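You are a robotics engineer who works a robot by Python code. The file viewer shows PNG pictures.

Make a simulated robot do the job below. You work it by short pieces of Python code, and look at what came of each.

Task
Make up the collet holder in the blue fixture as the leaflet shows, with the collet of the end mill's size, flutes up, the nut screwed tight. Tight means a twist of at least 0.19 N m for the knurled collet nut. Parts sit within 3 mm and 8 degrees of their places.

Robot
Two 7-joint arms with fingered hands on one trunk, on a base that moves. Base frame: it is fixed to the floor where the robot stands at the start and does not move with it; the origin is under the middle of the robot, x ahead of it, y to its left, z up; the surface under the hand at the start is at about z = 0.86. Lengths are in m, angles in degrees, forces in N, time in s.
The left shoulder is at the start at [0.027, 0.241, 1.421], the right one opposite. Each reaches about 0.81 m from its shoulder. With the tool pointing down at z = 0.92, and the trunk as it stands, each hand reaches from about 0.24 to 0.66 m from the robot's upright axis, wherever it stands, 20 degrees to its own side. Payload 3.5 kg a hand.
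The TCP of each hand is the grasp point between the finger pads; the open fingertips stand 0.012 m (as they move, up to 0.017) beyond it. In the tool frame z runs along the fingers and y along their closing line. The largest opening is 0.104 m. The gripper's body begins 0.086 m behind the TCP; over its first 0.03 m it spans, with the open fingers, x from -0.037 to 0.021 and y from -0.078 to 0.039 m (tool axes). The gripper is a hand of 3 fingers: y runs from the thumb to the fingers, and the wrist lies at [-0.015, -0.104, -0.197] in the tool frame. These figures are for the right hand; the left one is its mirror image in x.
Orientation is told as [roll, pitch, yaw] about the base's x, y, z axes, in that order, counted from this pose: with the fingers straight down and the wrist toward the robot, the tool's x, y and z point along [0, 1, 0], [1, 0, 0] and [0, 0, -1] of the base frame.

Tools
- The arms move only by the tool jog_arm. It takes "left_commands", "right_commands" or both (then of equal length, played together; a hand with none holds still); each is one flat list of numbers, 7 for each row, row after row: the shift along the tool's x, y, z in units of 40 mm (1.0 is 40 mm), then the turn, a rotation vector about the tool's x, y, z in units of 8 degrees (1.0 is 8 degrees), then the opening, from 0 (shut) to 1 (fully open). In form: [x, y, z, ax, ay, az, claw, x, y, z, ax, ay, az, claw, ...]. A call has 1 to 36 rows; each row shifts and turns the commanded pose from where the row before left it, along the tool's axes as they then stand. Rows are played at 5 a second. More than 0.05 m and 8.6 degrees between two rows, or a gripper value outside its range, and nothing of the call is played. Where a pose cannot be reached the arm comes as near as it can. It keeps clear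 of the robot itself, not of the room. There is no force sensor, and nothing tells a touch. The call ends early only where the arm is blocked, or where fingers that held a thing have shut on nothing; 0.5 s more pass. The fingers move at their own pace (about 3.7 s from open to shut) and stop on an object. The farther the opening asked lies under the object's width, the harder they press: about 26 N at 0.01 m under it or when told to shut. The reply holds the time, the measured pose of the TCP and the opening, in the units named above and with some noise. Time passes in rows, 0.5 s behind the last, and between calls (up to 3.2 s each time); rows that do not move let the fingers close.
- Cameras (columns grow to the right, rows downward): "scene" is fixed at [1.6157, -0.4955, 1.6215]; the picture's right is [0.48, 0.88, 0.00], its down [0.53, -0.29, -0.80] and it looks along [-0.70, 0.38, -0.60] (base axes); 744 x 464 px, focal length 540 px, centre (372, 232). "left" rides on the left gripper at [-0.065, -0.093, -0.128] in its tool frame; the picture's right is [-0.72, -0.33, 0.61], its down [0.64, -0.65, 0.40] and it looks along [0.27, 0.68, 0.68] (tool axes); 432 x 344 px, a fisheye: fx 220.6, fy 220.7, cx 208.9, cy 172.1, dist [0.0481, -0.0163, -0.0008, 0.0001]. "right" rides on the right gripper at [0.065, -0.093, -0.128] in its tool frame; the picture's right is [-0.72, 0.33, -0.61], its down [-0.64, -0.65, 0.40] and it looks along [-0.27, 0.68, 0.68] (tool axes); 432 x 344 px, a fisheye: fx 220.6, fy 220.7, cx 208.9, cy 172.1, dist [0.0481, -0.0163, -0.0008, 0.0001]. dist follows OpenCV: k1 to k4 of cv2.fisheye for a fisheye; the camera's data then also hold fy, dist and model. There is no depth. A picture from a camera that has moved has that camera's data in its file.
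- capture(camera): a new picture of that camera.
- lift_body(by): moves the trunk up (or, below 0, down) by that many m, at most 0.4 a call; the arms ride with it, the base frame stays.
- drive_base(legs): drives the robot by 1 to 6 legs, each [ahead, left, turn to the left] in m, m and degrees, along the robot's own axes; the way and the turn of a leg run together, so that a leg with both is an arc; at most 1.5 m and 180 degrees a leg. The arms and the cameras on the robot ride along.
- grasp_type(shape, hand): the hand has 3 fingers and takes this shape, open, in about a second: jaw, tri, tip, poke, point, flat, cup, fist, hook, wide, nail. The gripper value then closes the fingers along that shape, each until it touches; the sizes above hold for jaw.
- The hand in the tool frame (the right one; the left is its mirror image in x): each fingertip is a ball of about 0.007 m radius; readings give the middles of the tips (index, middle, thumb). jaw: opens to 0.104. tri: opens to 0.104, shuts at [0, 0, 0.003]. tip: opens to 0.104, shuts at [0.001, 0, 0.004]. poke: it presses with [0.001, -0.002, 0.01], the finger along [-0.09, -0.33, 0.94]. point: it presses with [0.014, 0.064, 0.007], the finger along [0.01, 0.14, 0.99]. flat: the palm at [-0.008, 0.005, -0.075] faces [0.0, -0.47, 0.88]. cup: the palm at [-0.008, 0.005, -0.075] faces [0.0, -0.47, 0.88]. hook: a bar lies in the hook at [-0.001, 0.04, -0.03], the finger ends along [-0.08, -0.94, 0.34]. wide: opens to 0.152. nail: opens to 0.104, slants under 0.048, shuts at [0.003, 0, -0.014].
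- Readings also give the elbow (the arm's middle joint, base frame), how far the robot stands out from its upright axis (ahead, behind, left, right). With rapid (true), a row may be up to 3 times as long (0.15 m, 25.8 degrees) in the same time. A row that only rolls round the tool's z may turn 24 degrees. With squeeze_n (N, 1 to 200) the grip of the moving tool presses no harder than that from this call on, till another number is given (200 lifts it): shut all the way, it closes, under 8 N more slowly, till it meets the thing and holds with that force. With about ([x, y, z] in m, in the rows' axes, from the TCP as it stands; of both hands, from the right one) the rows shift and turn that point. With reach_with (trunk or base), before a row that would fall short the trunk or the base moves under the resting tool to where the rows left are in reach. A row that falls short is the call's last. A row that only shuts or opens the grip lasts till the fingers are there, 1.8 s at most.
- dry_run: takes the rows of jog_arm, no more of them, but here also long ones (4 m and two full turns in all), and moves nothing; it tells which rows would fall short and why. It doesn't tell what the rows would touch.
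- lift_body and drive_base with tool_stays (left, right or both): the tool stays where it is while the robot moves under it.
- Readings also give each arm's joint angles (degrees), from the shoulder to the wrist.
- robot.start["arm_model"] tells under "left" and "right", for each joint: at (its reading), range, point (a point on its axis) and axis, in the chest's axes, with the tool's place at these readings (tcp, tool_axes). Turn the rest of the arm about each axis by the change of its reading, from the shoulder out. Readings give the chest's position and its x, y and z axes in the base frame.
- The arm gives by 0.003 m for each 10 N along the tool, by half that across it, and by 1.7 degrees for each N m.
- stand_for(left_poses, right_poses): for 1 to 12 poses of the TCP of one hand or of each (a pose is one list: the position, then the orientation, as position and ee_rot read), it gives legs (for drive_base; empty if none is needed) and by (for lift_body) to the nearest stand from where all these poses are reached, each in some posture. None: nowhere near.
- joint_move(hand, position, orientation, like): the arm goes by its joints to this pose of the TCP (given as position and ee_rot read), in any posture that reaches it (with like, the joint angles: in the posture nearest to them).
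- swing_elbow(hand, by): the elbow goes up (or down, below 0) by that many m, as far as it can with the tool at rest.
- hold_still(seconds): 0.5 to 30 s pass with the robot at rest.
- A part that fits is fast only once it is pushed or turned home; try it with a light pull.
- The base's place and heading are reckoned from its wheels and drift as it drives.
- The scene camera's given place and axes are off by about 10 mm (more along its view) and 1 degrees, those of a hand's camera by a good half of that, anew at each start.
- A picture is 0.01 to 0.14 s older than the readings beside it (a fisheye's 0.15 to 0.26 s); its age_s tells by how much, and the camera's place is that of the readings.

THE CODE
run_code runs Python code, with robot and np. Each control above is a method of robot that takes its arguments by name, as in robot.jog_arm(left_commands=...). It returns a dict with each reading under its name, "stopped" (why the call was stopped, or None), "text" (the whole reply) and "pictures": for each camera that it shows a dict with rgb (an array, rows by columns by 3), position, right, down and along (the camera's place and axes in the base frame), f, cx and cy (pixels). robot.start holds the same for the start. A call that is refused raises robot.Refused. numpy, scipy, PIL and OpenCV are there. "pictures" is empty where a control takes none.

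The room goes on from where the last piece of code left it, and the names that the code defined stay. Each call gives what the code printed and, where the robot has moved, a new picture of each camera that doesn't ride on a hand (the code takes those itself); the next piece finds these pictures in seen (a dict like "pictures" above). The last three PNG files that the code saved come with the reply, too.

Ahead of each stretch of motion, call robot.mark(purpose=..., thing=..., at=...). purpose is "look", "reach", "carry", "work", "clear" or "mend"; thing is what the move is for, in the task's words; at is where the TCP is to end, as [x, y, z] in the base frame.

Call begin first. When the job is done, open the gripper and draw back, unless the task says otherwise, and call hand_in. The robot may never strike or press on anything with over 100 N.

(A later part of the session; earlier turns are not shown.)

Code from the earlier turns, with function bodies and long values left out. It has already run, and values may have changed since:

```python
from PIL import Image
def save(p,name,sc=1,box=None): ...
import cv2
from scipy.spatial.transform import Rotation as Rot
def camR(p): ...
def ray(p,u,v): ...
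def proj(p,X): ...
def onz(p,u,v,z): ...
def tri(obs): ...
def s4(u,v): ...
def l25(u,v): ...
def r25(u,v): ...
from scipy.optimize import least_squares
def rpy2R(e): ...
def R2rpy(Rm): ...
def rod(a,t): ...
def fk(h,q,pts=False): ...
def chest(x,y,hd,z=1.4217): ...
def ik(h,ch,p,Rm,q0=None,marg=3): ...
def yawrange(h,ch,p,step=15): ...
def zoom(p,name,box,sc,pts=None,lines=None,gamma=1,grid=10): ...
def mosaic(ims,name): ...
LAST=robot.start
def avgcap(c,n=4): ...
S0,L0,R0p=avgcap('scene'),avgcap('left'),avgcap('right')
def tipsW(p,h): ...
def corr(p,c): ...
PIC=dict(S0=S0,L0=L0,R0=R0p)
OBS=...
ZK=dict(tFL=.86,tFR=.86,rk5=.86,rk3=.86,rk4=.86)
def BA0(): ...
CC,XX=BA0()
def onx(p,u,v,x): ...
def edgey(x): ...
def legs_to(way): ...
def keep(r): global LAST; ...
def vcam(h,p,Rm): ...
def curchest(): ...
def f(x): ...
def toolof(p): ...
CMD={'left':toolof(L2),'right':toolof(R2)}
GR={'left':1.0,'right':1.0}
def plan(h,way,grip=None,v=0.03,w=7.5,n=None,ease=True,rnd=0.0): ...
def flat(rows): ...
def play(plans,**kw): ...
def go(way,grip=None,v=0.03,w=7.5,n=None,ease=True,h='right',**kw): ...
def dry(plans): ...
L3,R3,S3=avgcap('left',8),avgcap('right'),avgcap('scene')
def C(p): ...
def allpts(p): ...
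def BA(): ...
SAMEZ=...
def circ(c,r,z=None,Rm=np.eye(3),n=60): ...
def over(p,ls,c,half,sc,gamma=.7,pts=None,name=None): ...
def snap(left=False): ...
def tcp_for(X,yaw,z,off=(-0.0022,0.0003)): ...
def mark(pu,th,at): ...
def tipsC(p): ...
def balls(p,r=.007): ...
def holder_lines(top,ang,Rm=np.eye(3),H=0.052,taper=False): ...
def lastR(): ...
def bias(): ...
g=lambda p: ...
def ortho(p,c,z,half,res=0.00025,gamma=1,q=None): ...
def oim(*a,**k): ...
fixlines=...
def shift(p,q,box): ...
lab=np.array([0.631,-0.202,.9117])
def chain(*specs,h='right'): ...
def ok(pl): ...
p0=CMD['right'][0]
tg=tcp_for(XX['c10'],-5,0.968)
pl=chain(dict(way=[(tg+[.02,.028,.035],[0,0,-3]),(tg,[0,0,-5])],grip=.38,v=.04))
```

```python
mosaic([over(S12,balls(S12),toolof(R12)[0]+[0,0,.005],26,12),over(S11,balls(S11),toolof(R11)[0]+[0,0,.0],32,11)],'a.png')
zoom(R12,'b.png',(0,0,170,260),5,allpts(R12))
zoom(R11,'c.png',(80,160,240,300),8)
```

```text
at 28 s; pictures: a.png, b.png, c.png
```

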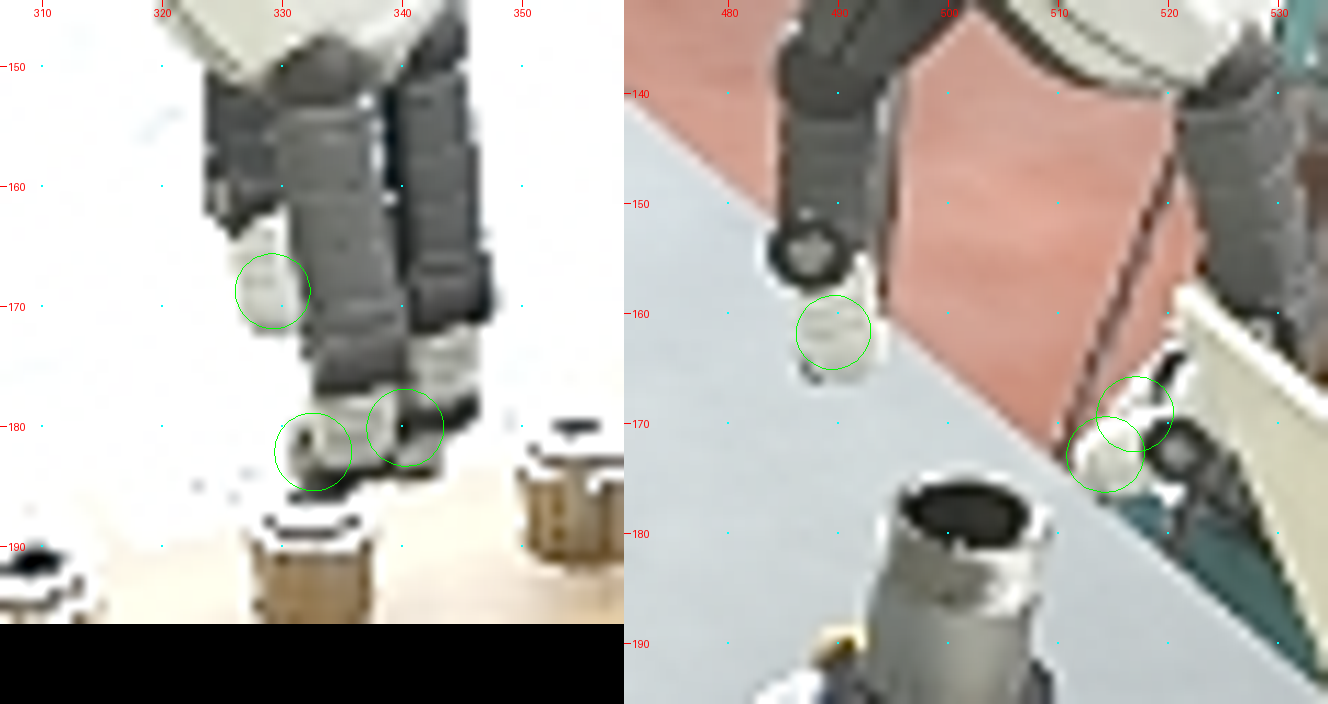

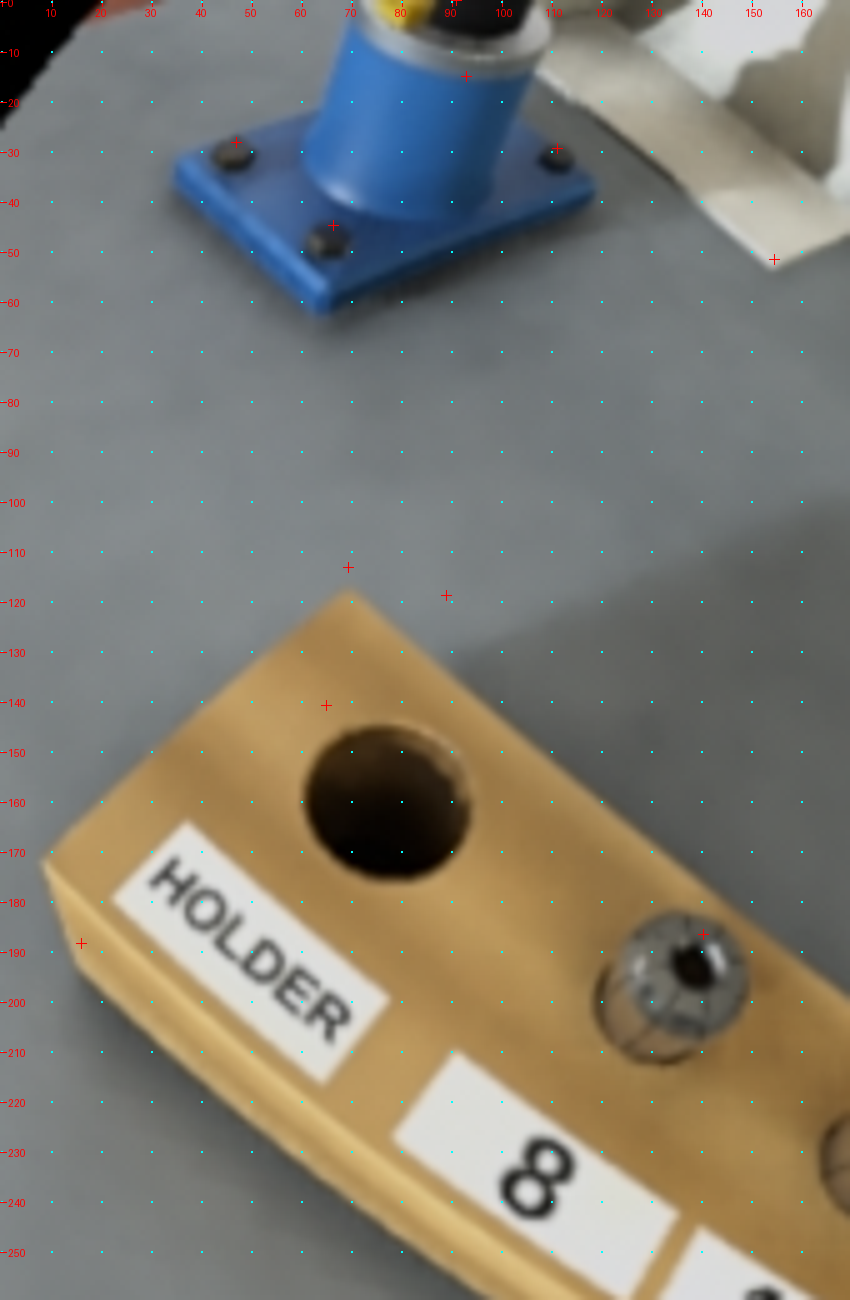

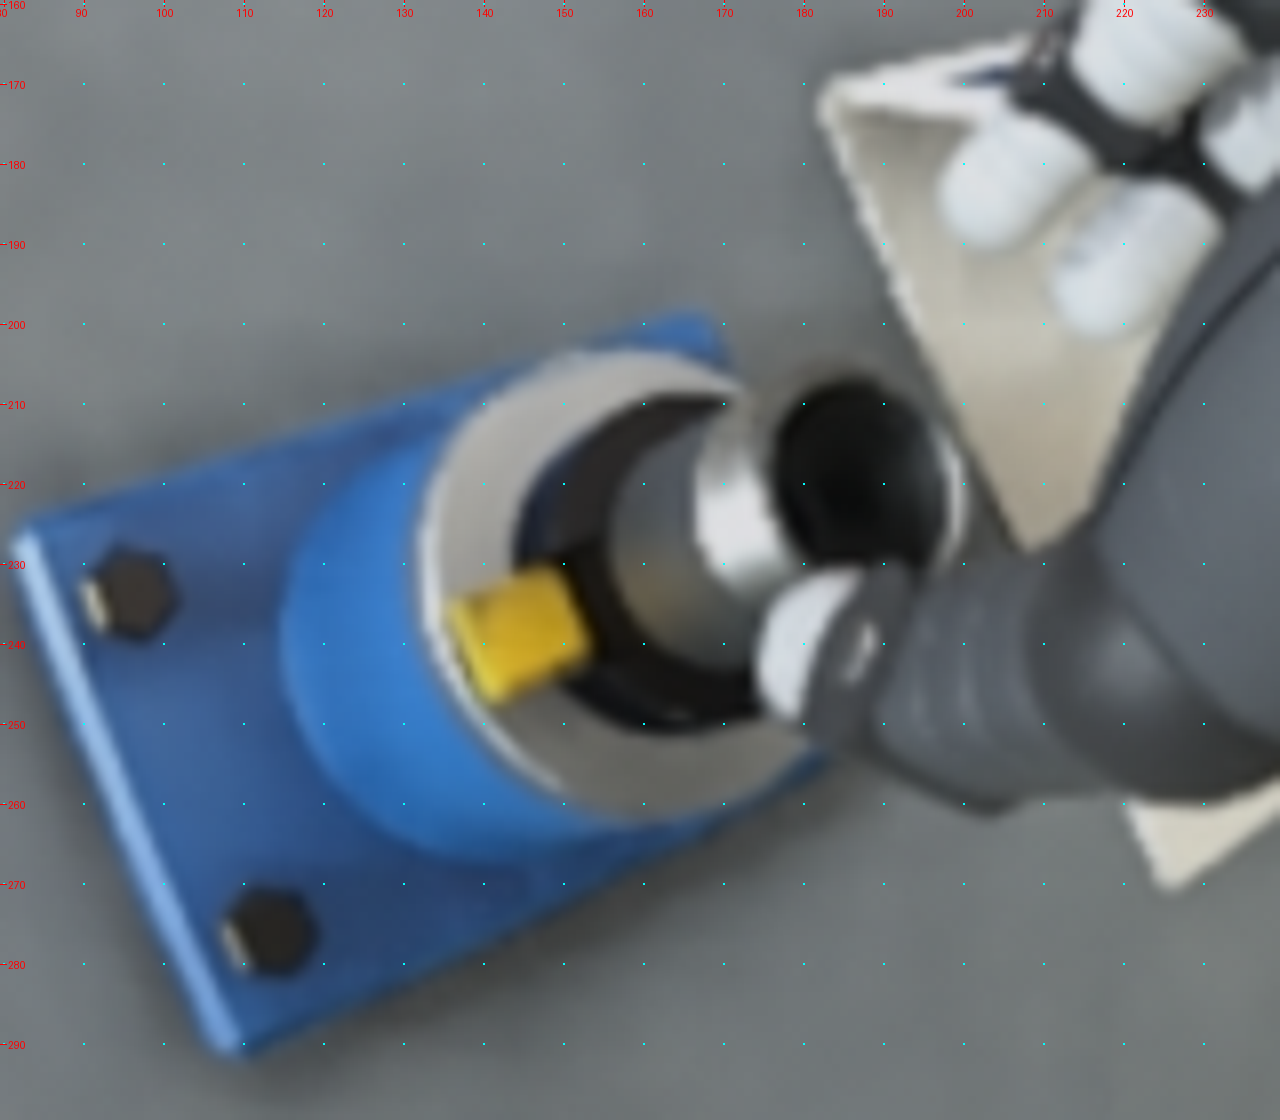

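```python
from scipy import ndimage as ndi
for p in PIC.values(): p.pop('own',None)
def ownT(p,own=None):
    own=p.get('own',np.zeros(6)) if own is None else own
    t,Rm=toolof(p);dR=Rot.from_rotvec(own[3:]).as_matrix();return t,dR,own[:3]
def C(p,own=None,cc=None):
    q=corr(p,(cc or CC)[p['cam']])
    if p['cam']=='scene': return q
    t,dR,dt=ownT(p,own);q['position']=t+dt+dR@(q['position']-t);q['right'],q['down'],q['along']=(dR@camR(q)).T;return q
def ttool(p,own=None):
    t,dR,dt=ownT(p,own);return t+dt,dR@toolof(p)[1]
def keyof(p): return [k for k in PIC if PIC[k] is p][0]
def tipsC(p):
    t=ttool(PIC['R'+keyof(p)[1:]]);return t[0]+p['right_tips']@t[1].T
TIP=[('S0','L0',0,(358.5,42.5),1),('S0','L0',1,(365.3,42.5),1),('S0','L0',2,(340,28),1),('S0','R0',0,(251.8,82),1),('S0','R0',1,(244.3,85),1),('S0','R0',2,(232.7,64.6),1),
 ('L0','L0',0,(195,164),1),('L0','L0',1,(183,175.5),1),('L0','L0',2,(243,287),1.5),('R0','R0',0,(216.5,162),.7),('R0','R0',1,(228.3,173.2),.7),('R0','R0',2,(169.5,276),1.5),
 ('R4','R4',0,(206.9,180.7),.6),('R4','R4',1,(220.5,192.0),.6),('R11','R11',0,(204.7,183.2),.6),('R11','R11',1,(218.6,194.2),.6),('R12','R12',0,(203.8,185.3),.6),('R12','R12',1,(217.3,196.3),.6),
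 ('S0','R4',2,(389.3,148.0),.6),('S0','R12',2,(329.2,168.7),.6),('S0','R11',2,(489.2,162.2),.6),('S0','R11',1,(514,173.3),.6),('S0','R12',1,(333,182),.8)]
def BA(rep=True):
    names=sorted({n for o in OBS.values() for n in o});cams=['scene','left','right'];keys=[k for k in OBS if PIC[k]['cam']!='scene']
    X0=[XX[n] if n in XX else tri([(C(PIC[k]),*o[n]) for k,o in OBS.items() if n in o])[0] for n in names]
    n0=18+6*len(keys)
    def f(x,rep=False):
        Cc={c:x[6*i:6*i+6] for i,c in enumerate(cams)};own=dict(zip(keys,x[18:n0].reshape(-1,6)));X=dict(zip(names,x[n0:].reshape(-1,3)));r=[]
        Q={k:C(PIC[k],own.get(k),Cc) for k in OBS}
        for k,ob in OBS.items():
            e=proj(Q[k],[X[n] for n in ob])-np.array(list(ob.values()));r.append((e/np.array([[.15 if n.startswith('lab') else .4] for n in ob])).ravel())
            if rep: print(k,'rms %.2f'%np.sqrt((e**2).mean()),{n:v.round(1).tolist() for n,v in zip(ob,e) if np.abs(v).max()>.7},(own[k][:3]*1000).round(1) if k in own else '',np.degrees(own[k][3:]).round(2) if k in own else '')
        T={k:ttool(PIC[k],own[k]) for k in {t[1] for t in TIP}}
        for k,kh,i,uv,s in TIP:
            e=proj(Q[k],T[kh][0]+T[kh][1]@PIC[kh][PIC[kh]['cam']+'_tips'][i])[0]-uv;r.append(e/s)
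            if rep and np.abs(e).max()>.8: print('tip',k,kh,i,e.round(1))
        r.append([(X[n][2]-z)/.005 for n,z in ZK.items()])
        r.append([(X[a][2]-X[b][2])/.0003 for a,b in SAMEZ if a in X and b in X])
        for c in cams: r.append(Cc[c]/(np.r_[.01,.01,.02,[.017]*3]*(1 if c=='scene' else .55)))
        for k in keys: r.append(own[k]/(np.r_[.005,.005,.002,.005,.005,.008] if k in('L0','R0') else np.r_[[.002]*3,[.005]*3]))
        return np.concatenate(r)
    s=least_squares(f,np.r_[np.ravel([CC[c] for c in cams]),np.ravel([PIC[k].get('own',np.zeros(6)) for k in keys]),np.ravel(X0)],x_scale=.01,loss='soft_l1',f_scale=2,max_nfev=15)
    f(s.x,rep)
    for i,c in enumerate(cams): CC[c]=s.x[6*i:6*i+6];rep and print(c,CC[c][:3],np.degrees(CC[c][3:]))
    for k,o in zip(keys,s.x[18:n0].reshape(-1,6)): PIC[k]['own']=o
    XX.update(dict(zip(names,s.x[n0:].reshape(-1,3))))
    if rep:
        for n in('holder','c8','c10','c12','mill','nut','fix','htop','rk2'): print(n,XX[n])
OBS['R12']=dict(b1=(65.3,47.2),b2=(111,30.4),b4=(46.6,29.8),sc=(154.2,53.4),rk2=(69.6,117),rk5=(15.2,193.2),c8=(138.6,192.3),c10=(184.6,226.6),mill=(280.3,274.8),nut=(286.2,294.2),rk1=(280,338.5))
OBS['R11']=dict(b4=(96.2,233.7),b1=(113.8,275.9),k1=(144.6,238.3),sc=(225.3,271),htop=(186.7,219.3))
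OBS['S0']['htop']=(501.4,178.3)
BA(False)
def labels(k,idx):
    p=PIC[k];out={}
    for i in idx:
        n='lab%d'%i;c=XX.get(n,None)
        if c is None:
            X=XX[['holder','c8','c10','c12','mill','nut'][i]];c=np.array([X[0]-.0355,X[1]+.002,XX['rk2'][2]])
        for it in range(3):
            im=ortho(p,c,c[2],(.0145,.0275),.0002).astype(float);b=im[...,2]
            hi=np.percentile(b,85);lo=np.median(np.r_[b[0],b[-1]]);m=ndi.binary_fill_holes(ndi.binary_closing(np.pad(b>(hi+lo)/2,20),iterations=8))[20:-20,20:-20]
            lb,nl=ndi.label(m);m=lb==np.argmax(np.bincount(lb.ravel())[1:])+1
            cy,cx=ndi.center_of_mass(m);c=np.array([c[0]+.0145-cy*.0002,c[1]+.0275-cx*.0002,c[2]])
        OBS[k][n]=tuple(proj(C(p),c)[0]);out[n]=(c[:2].round(4).tolist(),int(m.sum()*.04));DBG.append(Image.fromarray(np.r_[im*(.6+.4*m[...,None])].astype(np.uint8)))
        XX.setdefault(n,c)
    print(k,out)
DBG=[]
labels('R12',range(6));labels('R0',range(6));labels('L0',range(6));labels('R3',[2,3,4,5])
m=Image.new('RGB',(280*6,150*4))
for i,im in enumerate(DBG): m.paste(im,(i%6*280,i//6*150))
m.save('a.png')
```

```text
R12 {'lab0': ([0.6406, 0.0259], 1032), 'lab1': ([0.6366, -0.0392], 1028), 'lab2': ([0.6333, -0.0941], 1029), 'lab3': ([0.63, -0.1491], 1028), 'lab4': ([0.6267, -0.204], 1025), 'lab5': ([0.6231, -0.2639], 1066)}
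R0 {'lab0': ([0.641, 0.0267], 1068), 'lab1': ([0.6381, -0.0238], 439), 'lab2': ([0.6354, -0.0807], 494), 'lab3': ([0.6314, -0.1316], 344), 'lab4': ([0.6271, -0.2034], 1112), 'lab5': ([0.6227, -0.2624], 1089)}
L0 {'lab0': ([0.6416, 0.0273], 1060), 'lab1': ([0.6387, -0.0235], 421), 'lab2': ([0.6355, -0.076], 332), 'lab3': ([0.6321, -0.1309], 332), 'lab4': ([0.6277, -0.2029], 1107), 'lab5': ([0.6234, -0.2623], 1126)}
R3 {'lab2': ([0.6313, -0.096], 1085), 'lab3': ([0.6278, -0.149], 1053), 'lab4': ([0.6249, -0.2042], 1113), 'lab5': ([0.6212, -0.2666], 1241)}
at 28 s; pictures: a.png
```

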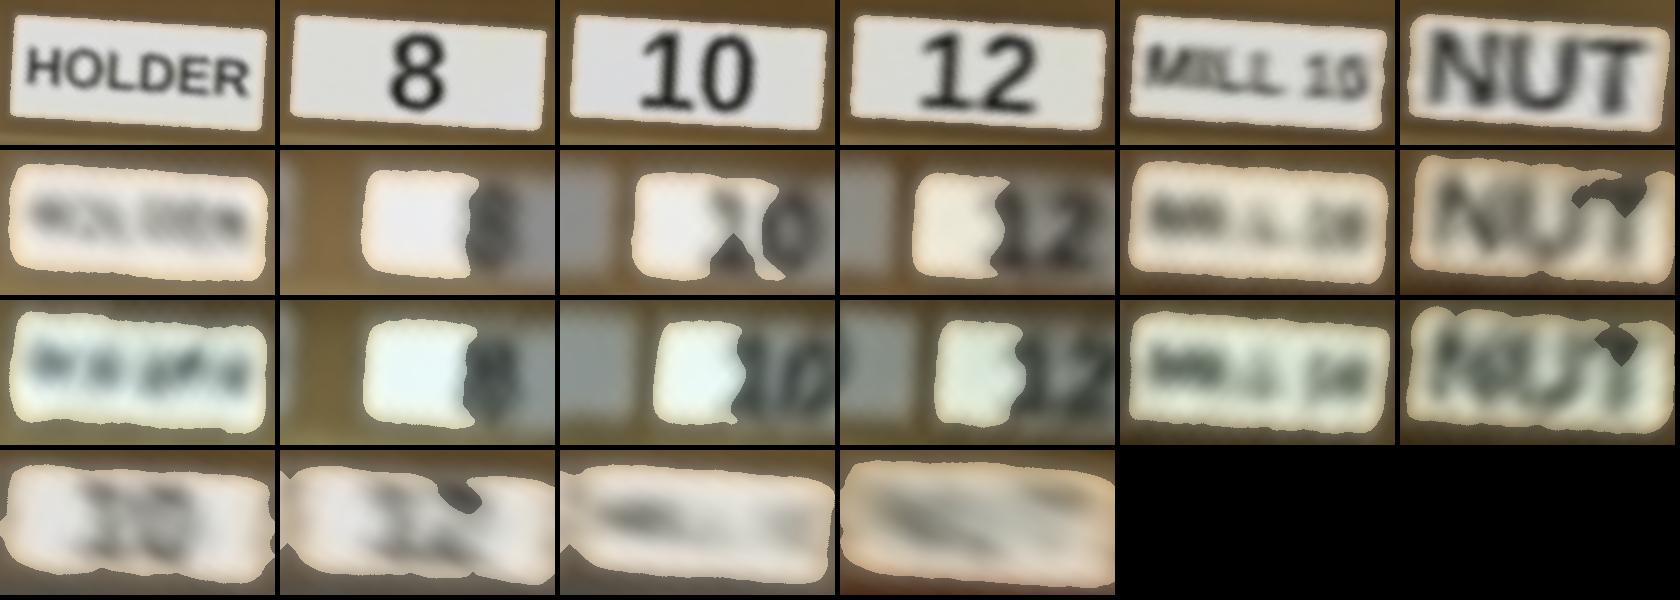

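```python
for k in('R0','L0'):
    for i in(1,2,3,5): OBS[k].pop('lab%d'%i)
for i in(2,3,4,5): OBS['R3'].pop('lab%d'%i)
SAMEZ+=[('lab%d'%i,'rk2') for i in range(6)]
BA()
t=ttool(R12);print('true tool',t[0],R2rpy(t[1]))
def collet_lines(top,Rm=np.eye(3),full=False):
    return [np.array(top)+circ([0,0,z],r)@Rm.T for z,r in[(0,.005),(0,.009),(-.005,.012),(-.026,.0105)]]
ls=collet_lines(XX['c8'])+collet_lines(XX['c10'])+collet_lines(XX['c12'])
mosaic([over(R12,ls,XX['c8']-[0,0,.01],22,14,.8),over(R12,ls+balls(R12),XX['c10']-[0,0,.01],22,14,.8)],'a.png')
mosaic([over(S12,ls+balls(S12),XX['c10'],32,11,.8),zoom(L3,None,(235,25,285,105),9)],'b.png')
```

```text
S0 rms 0.19 {}  
L0 rms 0.25 {} [-2.3 -5.8  0.8] [-0.07  0.16  0.2 ]
R0 rms 0.18 {} [-6.1 -3.  -0.1] [ 0.03 -0.14 -0.09]
R3 rms 0.19 {} [ 0.1 -0.  -0.4] [ 0.12  0.22 -0.15]
L3 rms 0.19 {} [ 0.1 -1.7 -1.1] [-0.14  0.03 -0.12]
R4 rms 0.17 {} [-1.3  1.   1.1] [-0.11 -0.12  0.09]
R12 rms 0.25 {'rk2': [-1.1, 0.2]} [2.  2.7 2.1] [0.04 0.13 0.22]
R11 rms 0.10 {} [ 0.3 -0.4 -1. ] [ 0.27 -0.07  0.06]
tip R0 R0 2 [ 0.8 -1.1]
tip R4 R4 1 [-0.8 -0.1]
tip R12 R12 1 [1.3 0.3]
tip S0 R12 2 [ 1.8 -0.3]
tip S0 R12 1 [ 1.6 -0.2]
scene [0.0018 0.0077 0.0074] [-1.2642 -0.5157 -0.3729]
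left [-0.0011 -0.0001  0.0035] [ 0.0048  0.6593 -0.2441]
right [ 0.0061  0.0017 -0.0121] [ 0.1993 -0.6046  0.3437]
holder [0.681  0.0246 0.9672]
c8 [ 0.6775 -0.0412  0.937 ]
c10 [ 0.674  -0.0945  0.937 ]
c12 [ 0.6712 -0.1493  0.9371]
mill [ 0.6669 -0.206   0.9646]
nut [ 0.663  -0.2645  0.9343]
fix [0.8897 0.2011 0.9358]
htop [0.8906 0.2009 0.9904]
rk2 [0.7133 0.0625 0.9116]
true tool [ 0.6775 -0.0885  0.9704] [ 0.2872 -0.2427 -4.7307]
at 28 s; pictures: a.png, b.png
```

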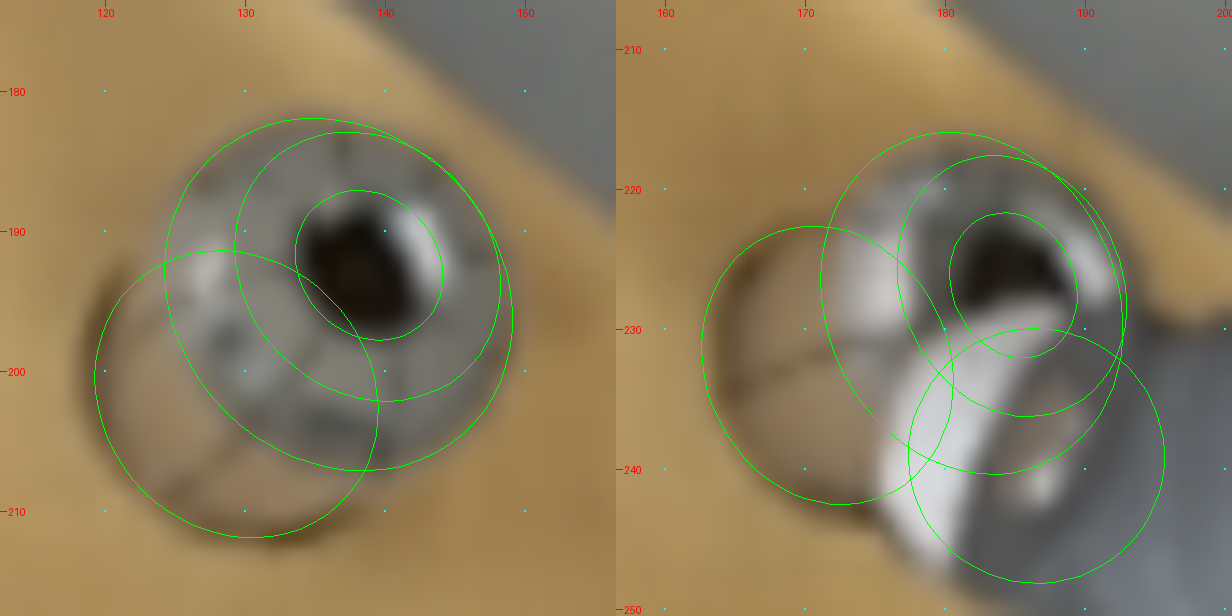

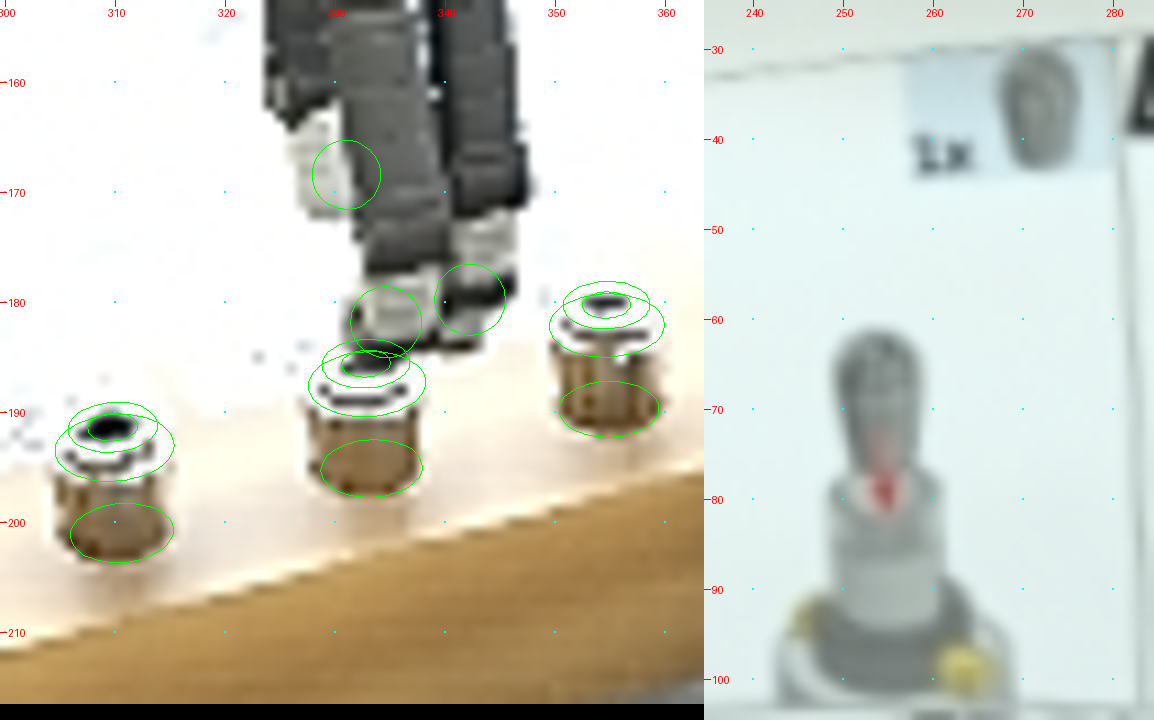

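```python
snap()
print(R12['age_s'],R13['age_s'])
g=lambda p:cv2.cvtColor(p['rgb'],cv2.COLOR_RGB2GRAY).astype(np.float32)
print(cv2.phaseCorrelate(g(R12)[130:270,10:160],g(R13)[130:270,10:160]))
for i in range(6):
    p=robot.capture(camera='right')['pictures']['right'];print(p['age_s'],p['position'],cv2.phaseCorrelate(g(R12)[130:270,10:160],g(p)[130:270,10:160]))
```

```text
snap 13 tool [ 0.6754 -0.0913  0.9683] [ 0.26 -0.37 -4.95] -cmd mm [-0.5  1.3  0.3] tips [[0.0066, 0.0262, 0.004], [-0.0115, 0.0272, 0.004], [-0.0001, -0.0277, 0.0037]]
0.218 0.218
((-0.00394384392402003, -0.025360297435042867), 0.9989934084150526)
0.218 [ 0.5875 -0.019   1.096 ] ((0.014162640170852114, -0.008429406302028042), 0.999237732357449)
0.218 [ 0.5875 -0.019   1.096 ] ((-0.001841619317730192, -0.013458056123553774), 0.9975326372075964)
0.218 [ 0.5875 -0.019   1.096 ] ((0.021900395972409115, -0.02687513720043455), 0.9953529347313775)
0.218 [ 0.5875 -0.019   1.096 ] ((-0.0017374247153867373, -0.03679482009746948), 1.002271023856269)
0.218 [ 0.5875 -0.019   1.096 ] ((-0.015253159505235203, -0.016316770100971212), 0.9974367198237667)
0.218 [ 0.5875 -0.019   1.096 ] ((0.017104353524388216, -0.015903722310696367), 1.0045375212475105)
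at 28 s; pictures: none, as the robot has not moved
```

```python
keep(robot.hold_still(seconds=0.5));snap()
print(LAST['time_s'],R14['age_s'],cv2.phaseCorrelate(g(R12)[130:270,10:160],g(R14)[130:270,10:160]))
zoom(R14,'b.png',(0,100,310,344),4,allpts(R14))
```

```text
snap 14 tool [ 0.6748 -0.0913  0.9675] [ 0.02 -0.19 -5.04] -cmd mm [-1.2  1.2 -0.5] tips [[0.0066, 0.0262, 0.004], [-0.0115, 0.0272, 0.004], [-0.0001, -0.0277, 0.0037]]
28.4 0.228 ((-0.7525026003328179, -4.330114544419544), 0.7531555048624674)
at 28 s; pictures: scene, b.png
```

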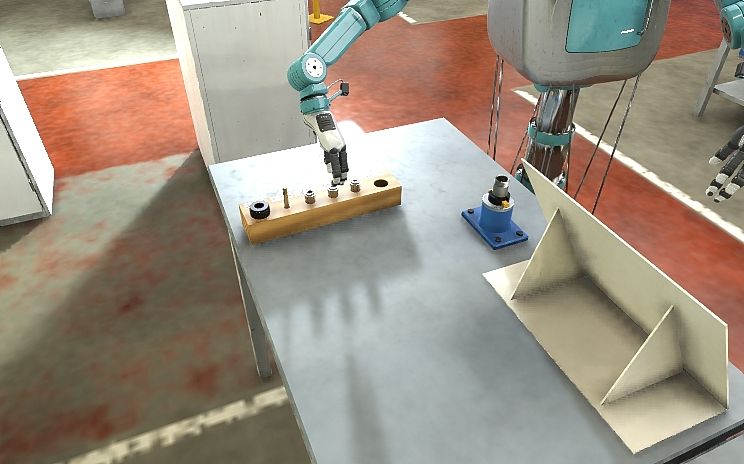

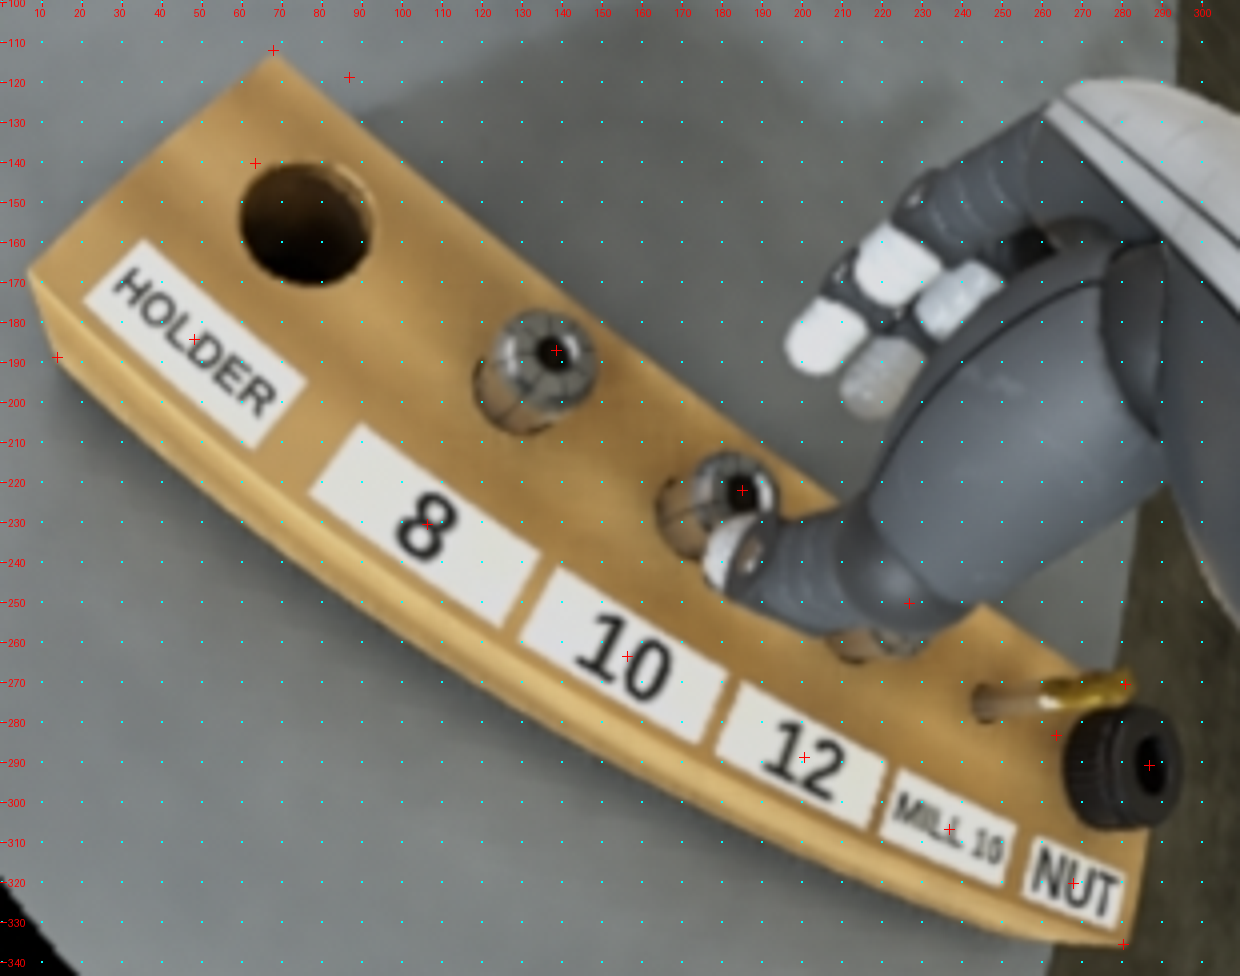

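```python
def BAprior(k): return np.r_[.005,.005,.002,.005,.005,.008] if k in('L0','R0') else np.r_[[.003]*3,[.005]*3] if k in('R3','R4','R11','R12','L3') else np.r_[[.0008]*3,[.003]*3]
def BA(rep=True):
    names=sorted({n for o in OBS.values() for n in o});cams=['scene','left','right'];keys=[k for k in OBS if PIC[k]['cam']!='scene']
    X0=[XX[n] if n in XX else tri([(C(PIC[k]),*o[n]) for k,o in OBS.items() if n in o])[0] for n in names]
    n0=18+6*len(keys)
    def f(x,rep=False):
        Cc={c:x[6*i:6*i+6] for i,c in enumerate(cams)};own=dict(zip(keys,x[18:n0].reshape(-1,6)));X=dict(zip(names,x[n0:].reshape(-1,3)));r=[]
        Q={k:C(PIC[k],own.get(k),Cc) for k in OBS}
        for k,ob in OBS.items():
            e=proj(Q[k],[X[n] for n in ob])-np.array(list(ob.values()));r.append((e/np.array([[.15 if n.startswith('lab') else .4] for n in ob])).ravel())
            if rep: print(k,'rms %.2f'%np.sqrt((e**2).mean()),{n:v.round(1).tolist() for n,v in zip(ob,e) if np.abs(v).max()>.7},(own[k][:3]*1000).round(1) if k in own else '',np.degrees(own[k][3:]).round(2) if k in own else '')
        T={k:ttool(PIC[k],own[k]) for k in {t[1] for t in TIP}}
        for k,kh,i,uv,s in TIP:
            e=proj(Q[k],T[kh][0]+T[kh][1]@PIC[kh][PIC[kh]['cam']+'_tips'][i])[0]-uv;r.append(e/s)
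            if rep and np.abs(e).max()>.8: print('tip',k,kh,i,e.round(1))
        r.append([(X[n][2]-z)/.005 for n,z in ZK.items()])
        r.append([(X[a][2]-X[b][2])/.0003 for a,b in SAMEZ if a in X and b in X])
        for c in cams: r.append(Cc[c]/(np.r_[.01,.01,.02,[.017]*3]*(1 if c=='scene' else .55)))
        for k in keys: r.append(own[k]/BAprior(k))
        return np.concatenate(r)
    s=least_squares(f,np.r_[np.ravel([CC[c] for c in cams]),np.ravel([PIC[k].get('own',np.zeros(6)) for k in keys]),np.ravel(X0)],x_scale=.01,loss='soft_l1',f_scale=2,max_nfev=12)
    f(s.x,rep)
    for i,c in enumerate(cams): CC[c]=s.x[6*i:6*i+6];rep and print(c,CC[c][:3],np.degrees(CC[c][3:]))
    for k,o in zip(keys,s.x[18:n0].reshape(-1,6)): PIC[k]['own']=o
    XX.update(dict(zip(names,s.x[n0:].reshape(-1,3))))
    if rep: print({n:XX[n].round(4).tolist() for n in('c10','mill','nut','fix','htop','rk2')})
OBS['R14']=dict(c8=(138.3,187.3),c10=(184.7,222.4),mill=(281,270.6),nut=(287.2,290.8),rk2=(68.3,112.2),rk1=(280.6,335.8))
labels('R14',range(6))
TIP=[(a,'R14' if (a,b)==('S0','R12') else b,i,uv,s) for a,b,i,uv,s in TIP]
BA()
def bias(): p=lastR();return ttool(p)[0]-p['cmd']['right'][0]
def rest(n=2,grip=None): return dict(way=None,n=n,grip=grip)
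def chain(*specs,h='right'):
    sv,sg=CMD[h],GR[h];rows=[]
    for s in specs:
        s=dict(s)
        if s['way'] is None: s['way']=[CMD[h]]
        a=plan(h,**s);rows.append(np.where(np.abs(a[0])<1e-9,0,a[0]));CMD[h]=a[1];GR[h]=a[0][-1,6]
    end=CMD[h];CMD[h],GR[h]=sv,sg
    return {h:(np.concatenate(rows),end)}
print('bias',bias())
tg=tcp_for(XX['c10'],-5,0.9295,(-.002,.0008))
if np.linalg.norm(bias())<.004:
    play(chain(dict(way=[(tg-bias(),[0,0,-5])],grip=.34,v=.016),rest(1),rest(1,.1)),squeeze_n=10)
    snap()
    ls=collet_lines(XX['c8'])+collet_lines(XX['c10'])
    mosaic([over(R15,ls+balls(R15),XX['c10']-[0,0,.01],35,10,.8),over(S15,ls+balls(S15),XX['c10'],32,11,.8)],'a.png')
```

```text
R14 {'lab0': ([0.6399, 0.0262], 1027), 'lab1': ([0.6361, -0.0388], 1036), 'lab2': ([0.6329, -0.094], 1038), 'lab3': ([0.6297, -0.1492], 1042), 'lab4': ([0.6265, -0.2046], 1045), 'lab5': ([0.6229, -0.2654], 1080)}
S0 rms 0.20 {}  
L0 rms 0.27 {'rk2': [-0.4, -0.7]} [-1.8 -6.   0.7] [-0.07  0.18  0.2 ]
R0 rms 0.18 {} [-6.1 -3.   0.2] [ 0.02 -0.1  -0.04]
R3 rms 0.22 {} [ 0.1  0.1 -0.3] [ 0.1   0.27 -0.12]
L3 rms 0.18 {} [ 0.2 -2.7 -2.1] [-0.15  0.02 -0.12]
R4 rms 0.21 {} [-1.   1.1  1.2] [-0.09 -0.08  0.11]
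R12 rms 0.21 {'rk2': [-0.7, -0.0]} [1.6 3.  2.7] [-0.11  0.14  0.23]
R11 rms 0.10 {} [ 0.1 -0.8 -1.5] [ 0.19 -0.06  0.07]
R14 rms 0.18 {} [0.1 0.2 0.1] [ 0.1  -0.04 -0.06]
tip R4 R4 1 [-0.8 -0.1]
tip R12 R12 1 [1.3 0.2]
scene [0.0011 0.0085 0.0076] [-1.2466 -0.4961 -0.3609]
left [-0.0012 -0.0001  0.0033] [-0.0016  0.6929 -0.2489]
right [ 0.0061  0.0019 -0.0112] [ 0.1992 -0.5931  0.3852]
{'c10': [0.6742, -0.0946, 0.9367], 'mill': [0.6672, -0.2063, 0.9643], 'nut': [0.6634, -0.2648, 0.9341], 'fix': [0.8898, 0.2007, 0.9354], 'htop': [0.8907, 0.2006, 0.9899], 'rk2': [0.7137, 0.062, 0.9116]}
bias [-0.0011  0.0014 -0.0004]
right t 30.6 stop None cmd [ 0.6746 -0.0939  0.9299] [ 0.  0. -5.] read [0.673, -0.0932, 0.933] [-0.1, -0.2, -5.1] gap 0.0206 q [-26.2, 50.0, 31.5, 51.5, 102.9, -54.8, -81.3]
snap 15 tool [ 0.6731 -0.0929  0.9328] [ 0.15 -0.16 -5.19] -cmd mm [-1.5  1.1  2.9] tips [[0.0055, 0.0161, 0.0029], [-0.011, 0.0178, 0.0032], [-0.0004, -0.016, 0.0024]]
at 31 s; pictures: scene, a.png
```

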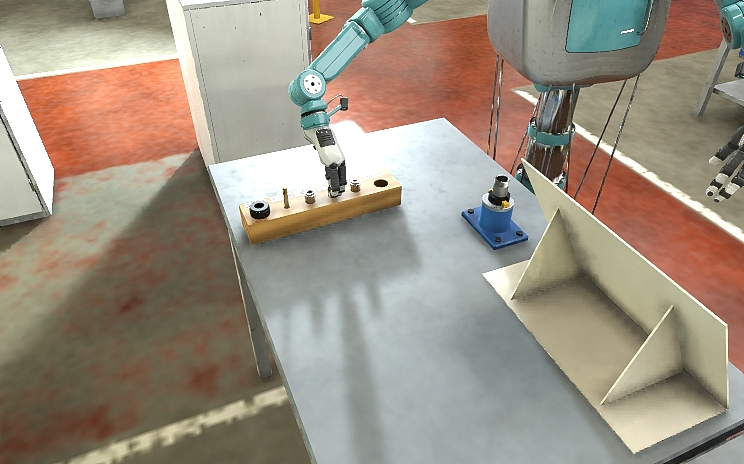

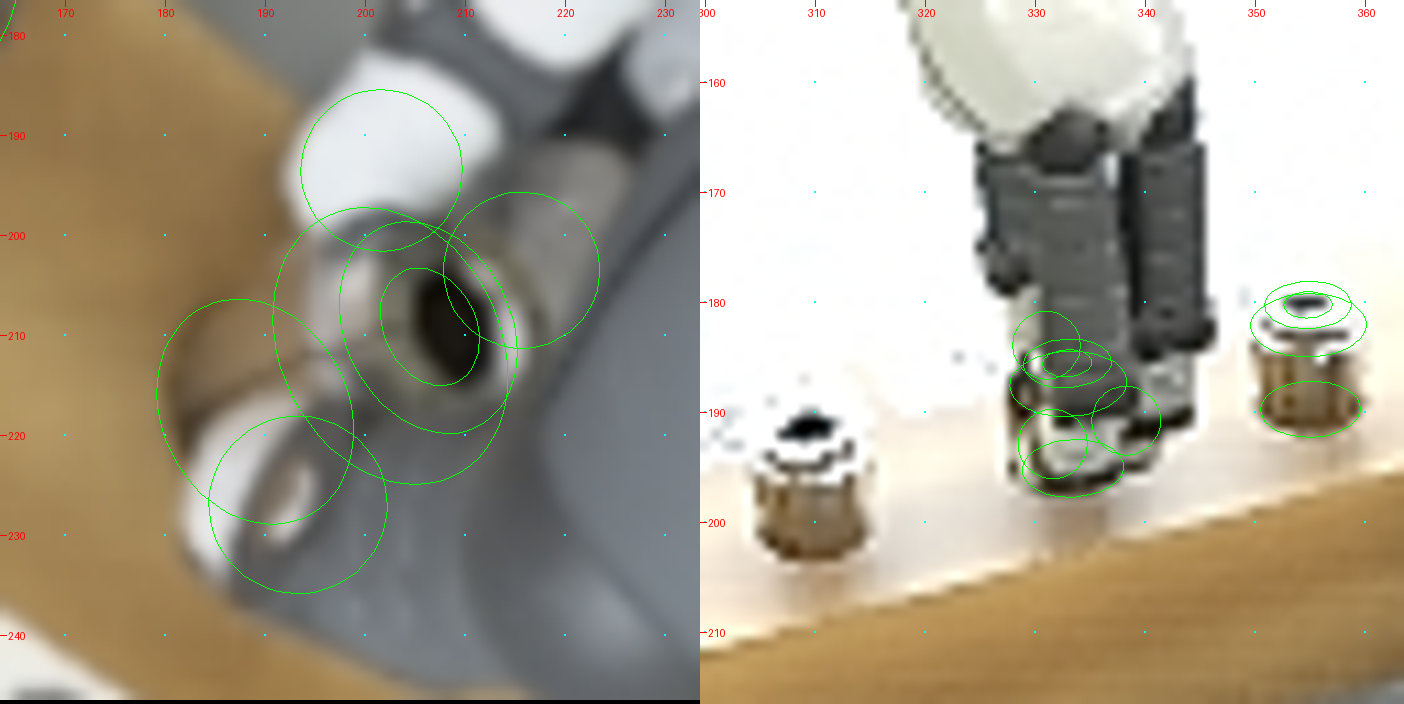

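```python
print(LAST['text'][:200],LAST['chest position'])
p0=CMD['right'][0];t=toolof(R15);offC=t[1].T@(XX['c10']-t[0]);print(offC)
HT=XX['htop']
tg=tcp_for(HT,25,1.038,(-.002,.001))
pl=chain(dict(way=[(p0+[0,0,.03],[0,0,-5])],v=.01),dict(way=[(p0+[.012,.012,.065],[0,0,-3]),(tg+[-.04,-.055,.003],[0,0,20]),(tg,[0,0,25])],v=.035),rest(2))
if ok(pl):
    mark('carry','collet 10',tcp_for(HT,25,1.0));play(pl);snap(True)
    t=ttool(R16);top=t[0]+t[1]@offC;print(top)
    def nose(): return [circ(HT,.0118),circ(HT,.015),circ(HT-[0,0,.014],.015)]
    ls=collet_lines(top)+nose()
    mosaic([over(R16,ls,HT+[0,0,.025],40,9,.7),over(R16,[],HT+[0,0,.025],40,9,.7)],'b.png')
    mosaic([over(S16,ls,HT+[0,0,.025],28,14,.8),over(L16,ls,HT+[0,0,.025],32,12,.8)],'a.png')
```

```text
time_s: 30.6
left_position: [1.1633, 0.4573, 1.076]
left_ee_rot: [-21.0, 1.0, -54.0]
left_finger_gap: 0.1037
left_shape: jaw
left_fingertips: [[-0.0054, 0.0578, 0.003], [0.0114, 0.0588, 0.0034], [-0.0 [0.6372, 0.602, 1.4213]
[-0.0016  0.0012 -0.0039]
right t 34.6 stop None cmd [0.8889 0.202  1.038 ] [ 0.  0. 25.] read [0.8864, 0.205, 1.0383] [-0.1, 0.3, 25.0] gap 0.0164 q [-16.7, 65.7, -5.2, 118.4, 65.9, -45.3, -13.7]
snap 16 tool [0.8889 0.2041 1.0385] [ 0.05  0.2  25.02] -cmd mm [-0.   2.1  0.5] tips [[0.006, 0.0151, 0.0037], [-0.0119, 0.0163, 0.0044], [-0.0004, -0.016, 0.0024]]
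[0.8907 0.2031 1.0424]
at 35 s; pictures: scene, b.png, a.png
```

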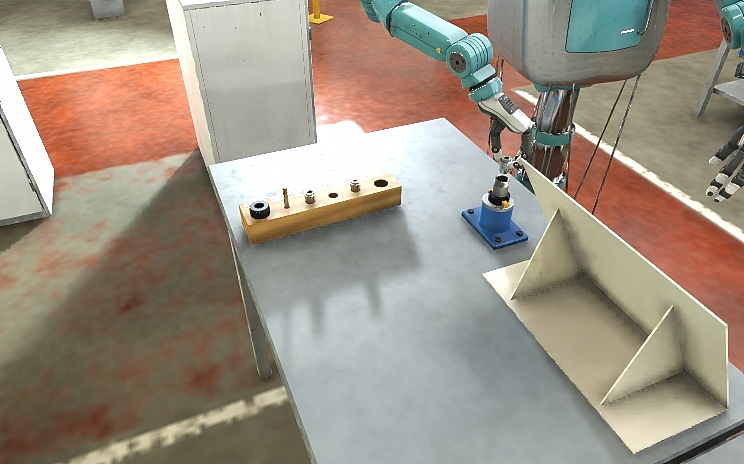

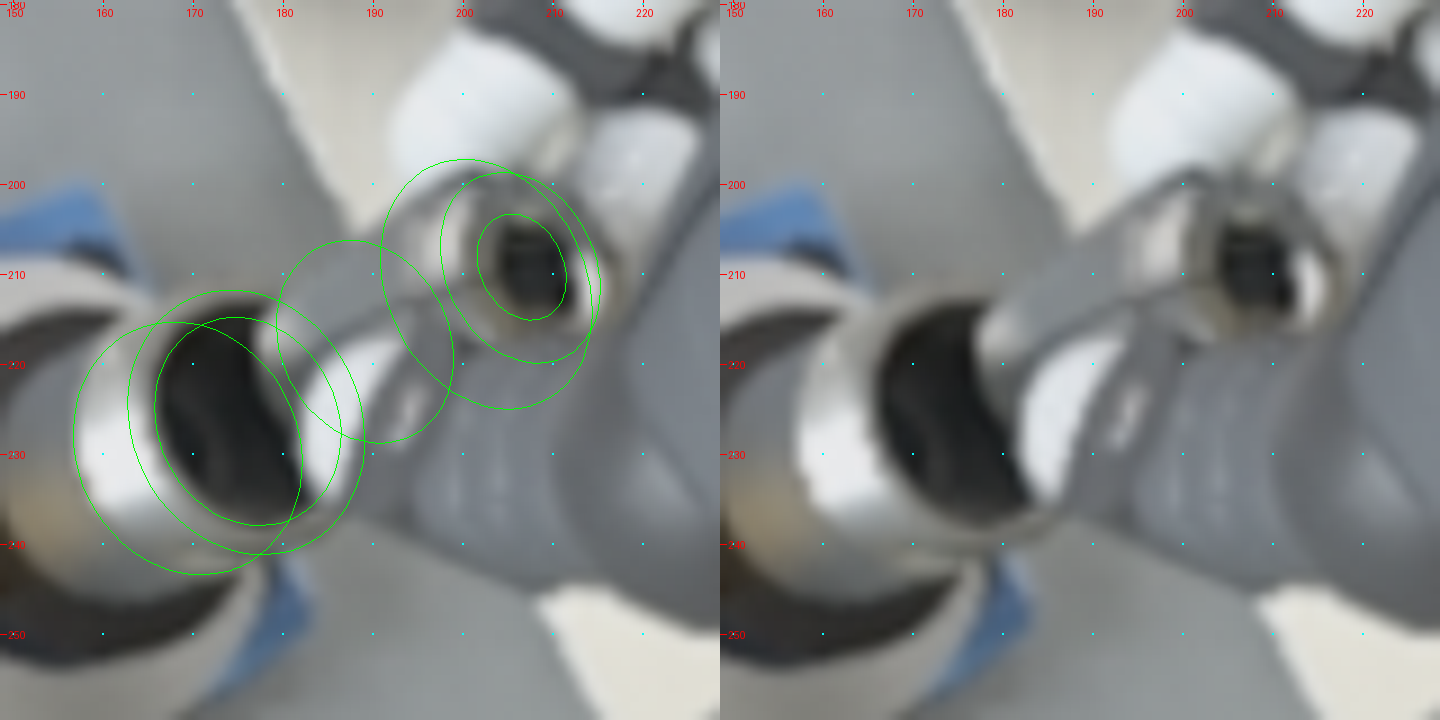

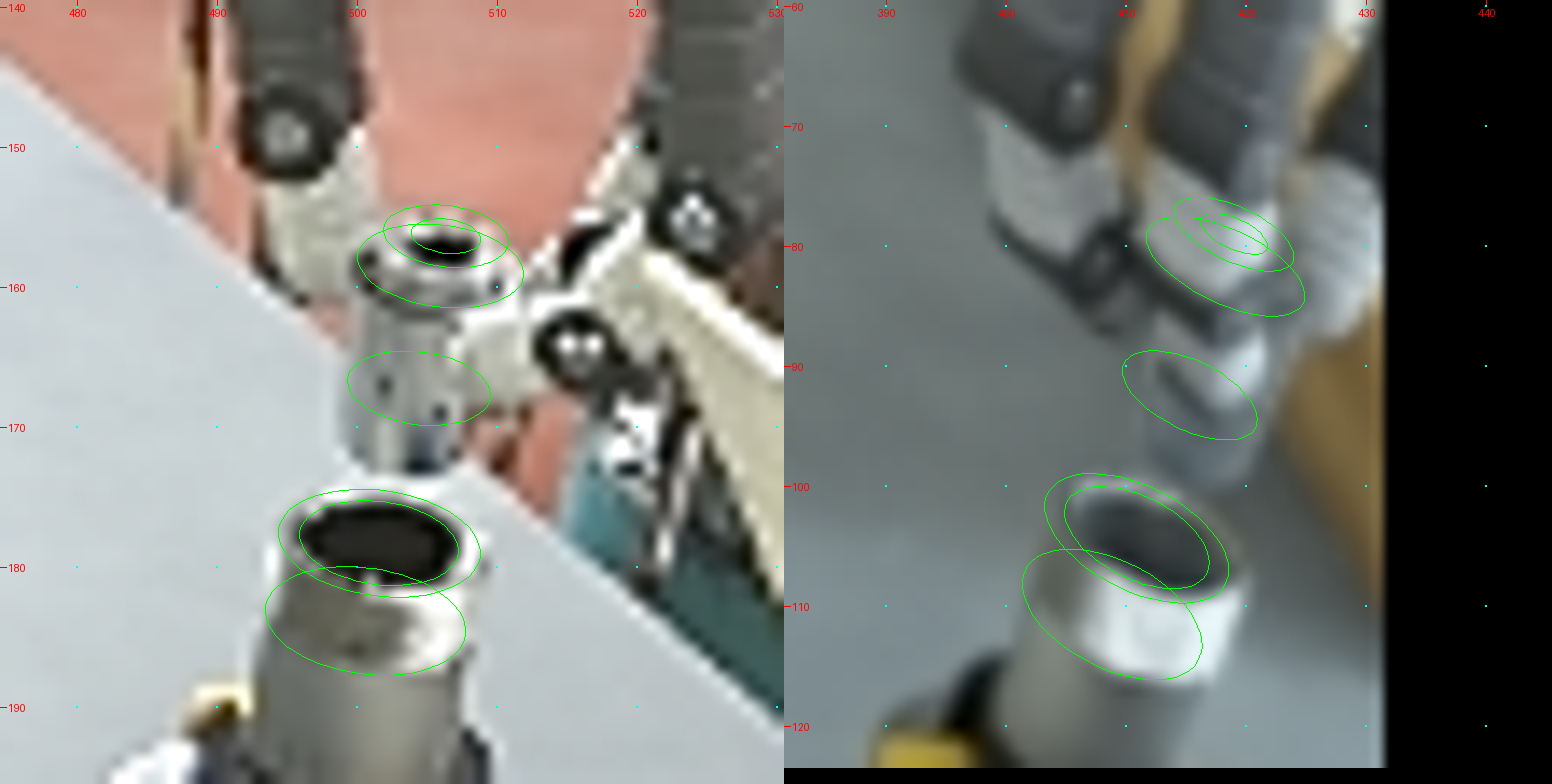

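```python
def locate(p,obs,sd=.0015):
    def f(o): return np.r_[((proj(C(p,o),[X for X,_ in obs])-np.array([uv for _,uv in obs]))/.3).ravel(),o/np.r_[[sd]*3,[.002]*3]]
    s=least_squares(f,np.zeros(6),x_scale=.001);p['own']=s.x;print('own',(s.x[:3]*1000).round(1),np.degrees(s.x[3:]).round(2),(s.fun[:-6]*.3).round(1))
locate(R16,[(HT,proj(C(R16),HT)[0]+[0,-1.3])])
locate(L16,[(HT,proj(C(L16),HT)[0]+[2,.2])],.003)
top,e=tri([(C(R16),208.4,209.3),(C(S16),505.8,157.0)]);print(top,e,(top-HT)*1000)
bot,e=tri([(C(R16),185.5,220),(C(S16),503.2,171.3),(C(L16),416,97)]);print(bot,e,(bot-HT)*1000)
def collet_lines(top,Rm=np.eye(3)):
    return [np.array(top)+circ([0,0,z],r)@Rm.T for z,r in[(0,.005),(-.006,.0108),(-.035,.0088)]]
ls=collet_lines(top)+nose()
mosaic([over(R16,ls,HT+[0,0,.025],35,8,.7),over(S16,ls,HT+[0,0,.025],23,12,.8),over(L16,ls,HT+[0,0,.025],25,10,.8)],'a.png')
```

```text
own [-0.6 -1.1 -0.3] [-0.01  0.   -0.  ] [-0.  0.]
own [ 3.  -1.4 -0.9] [ 0.   -0.01  0.03] [-0.1 -0. ]
[0.8917 0.201  1.042 ] [array([-0. ,  0.1]), array([ 0., -0.])] [ 1.0642  0.4115 52.1476]
[0.8907 0.2017 1.007 ] [array([-0.8, -0.1]), array([-0. , -0.1]), array([-0.3, -0.3])] [-0.0081  1.0893 17.117 ]
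at 35 s; pictures: a.png
```

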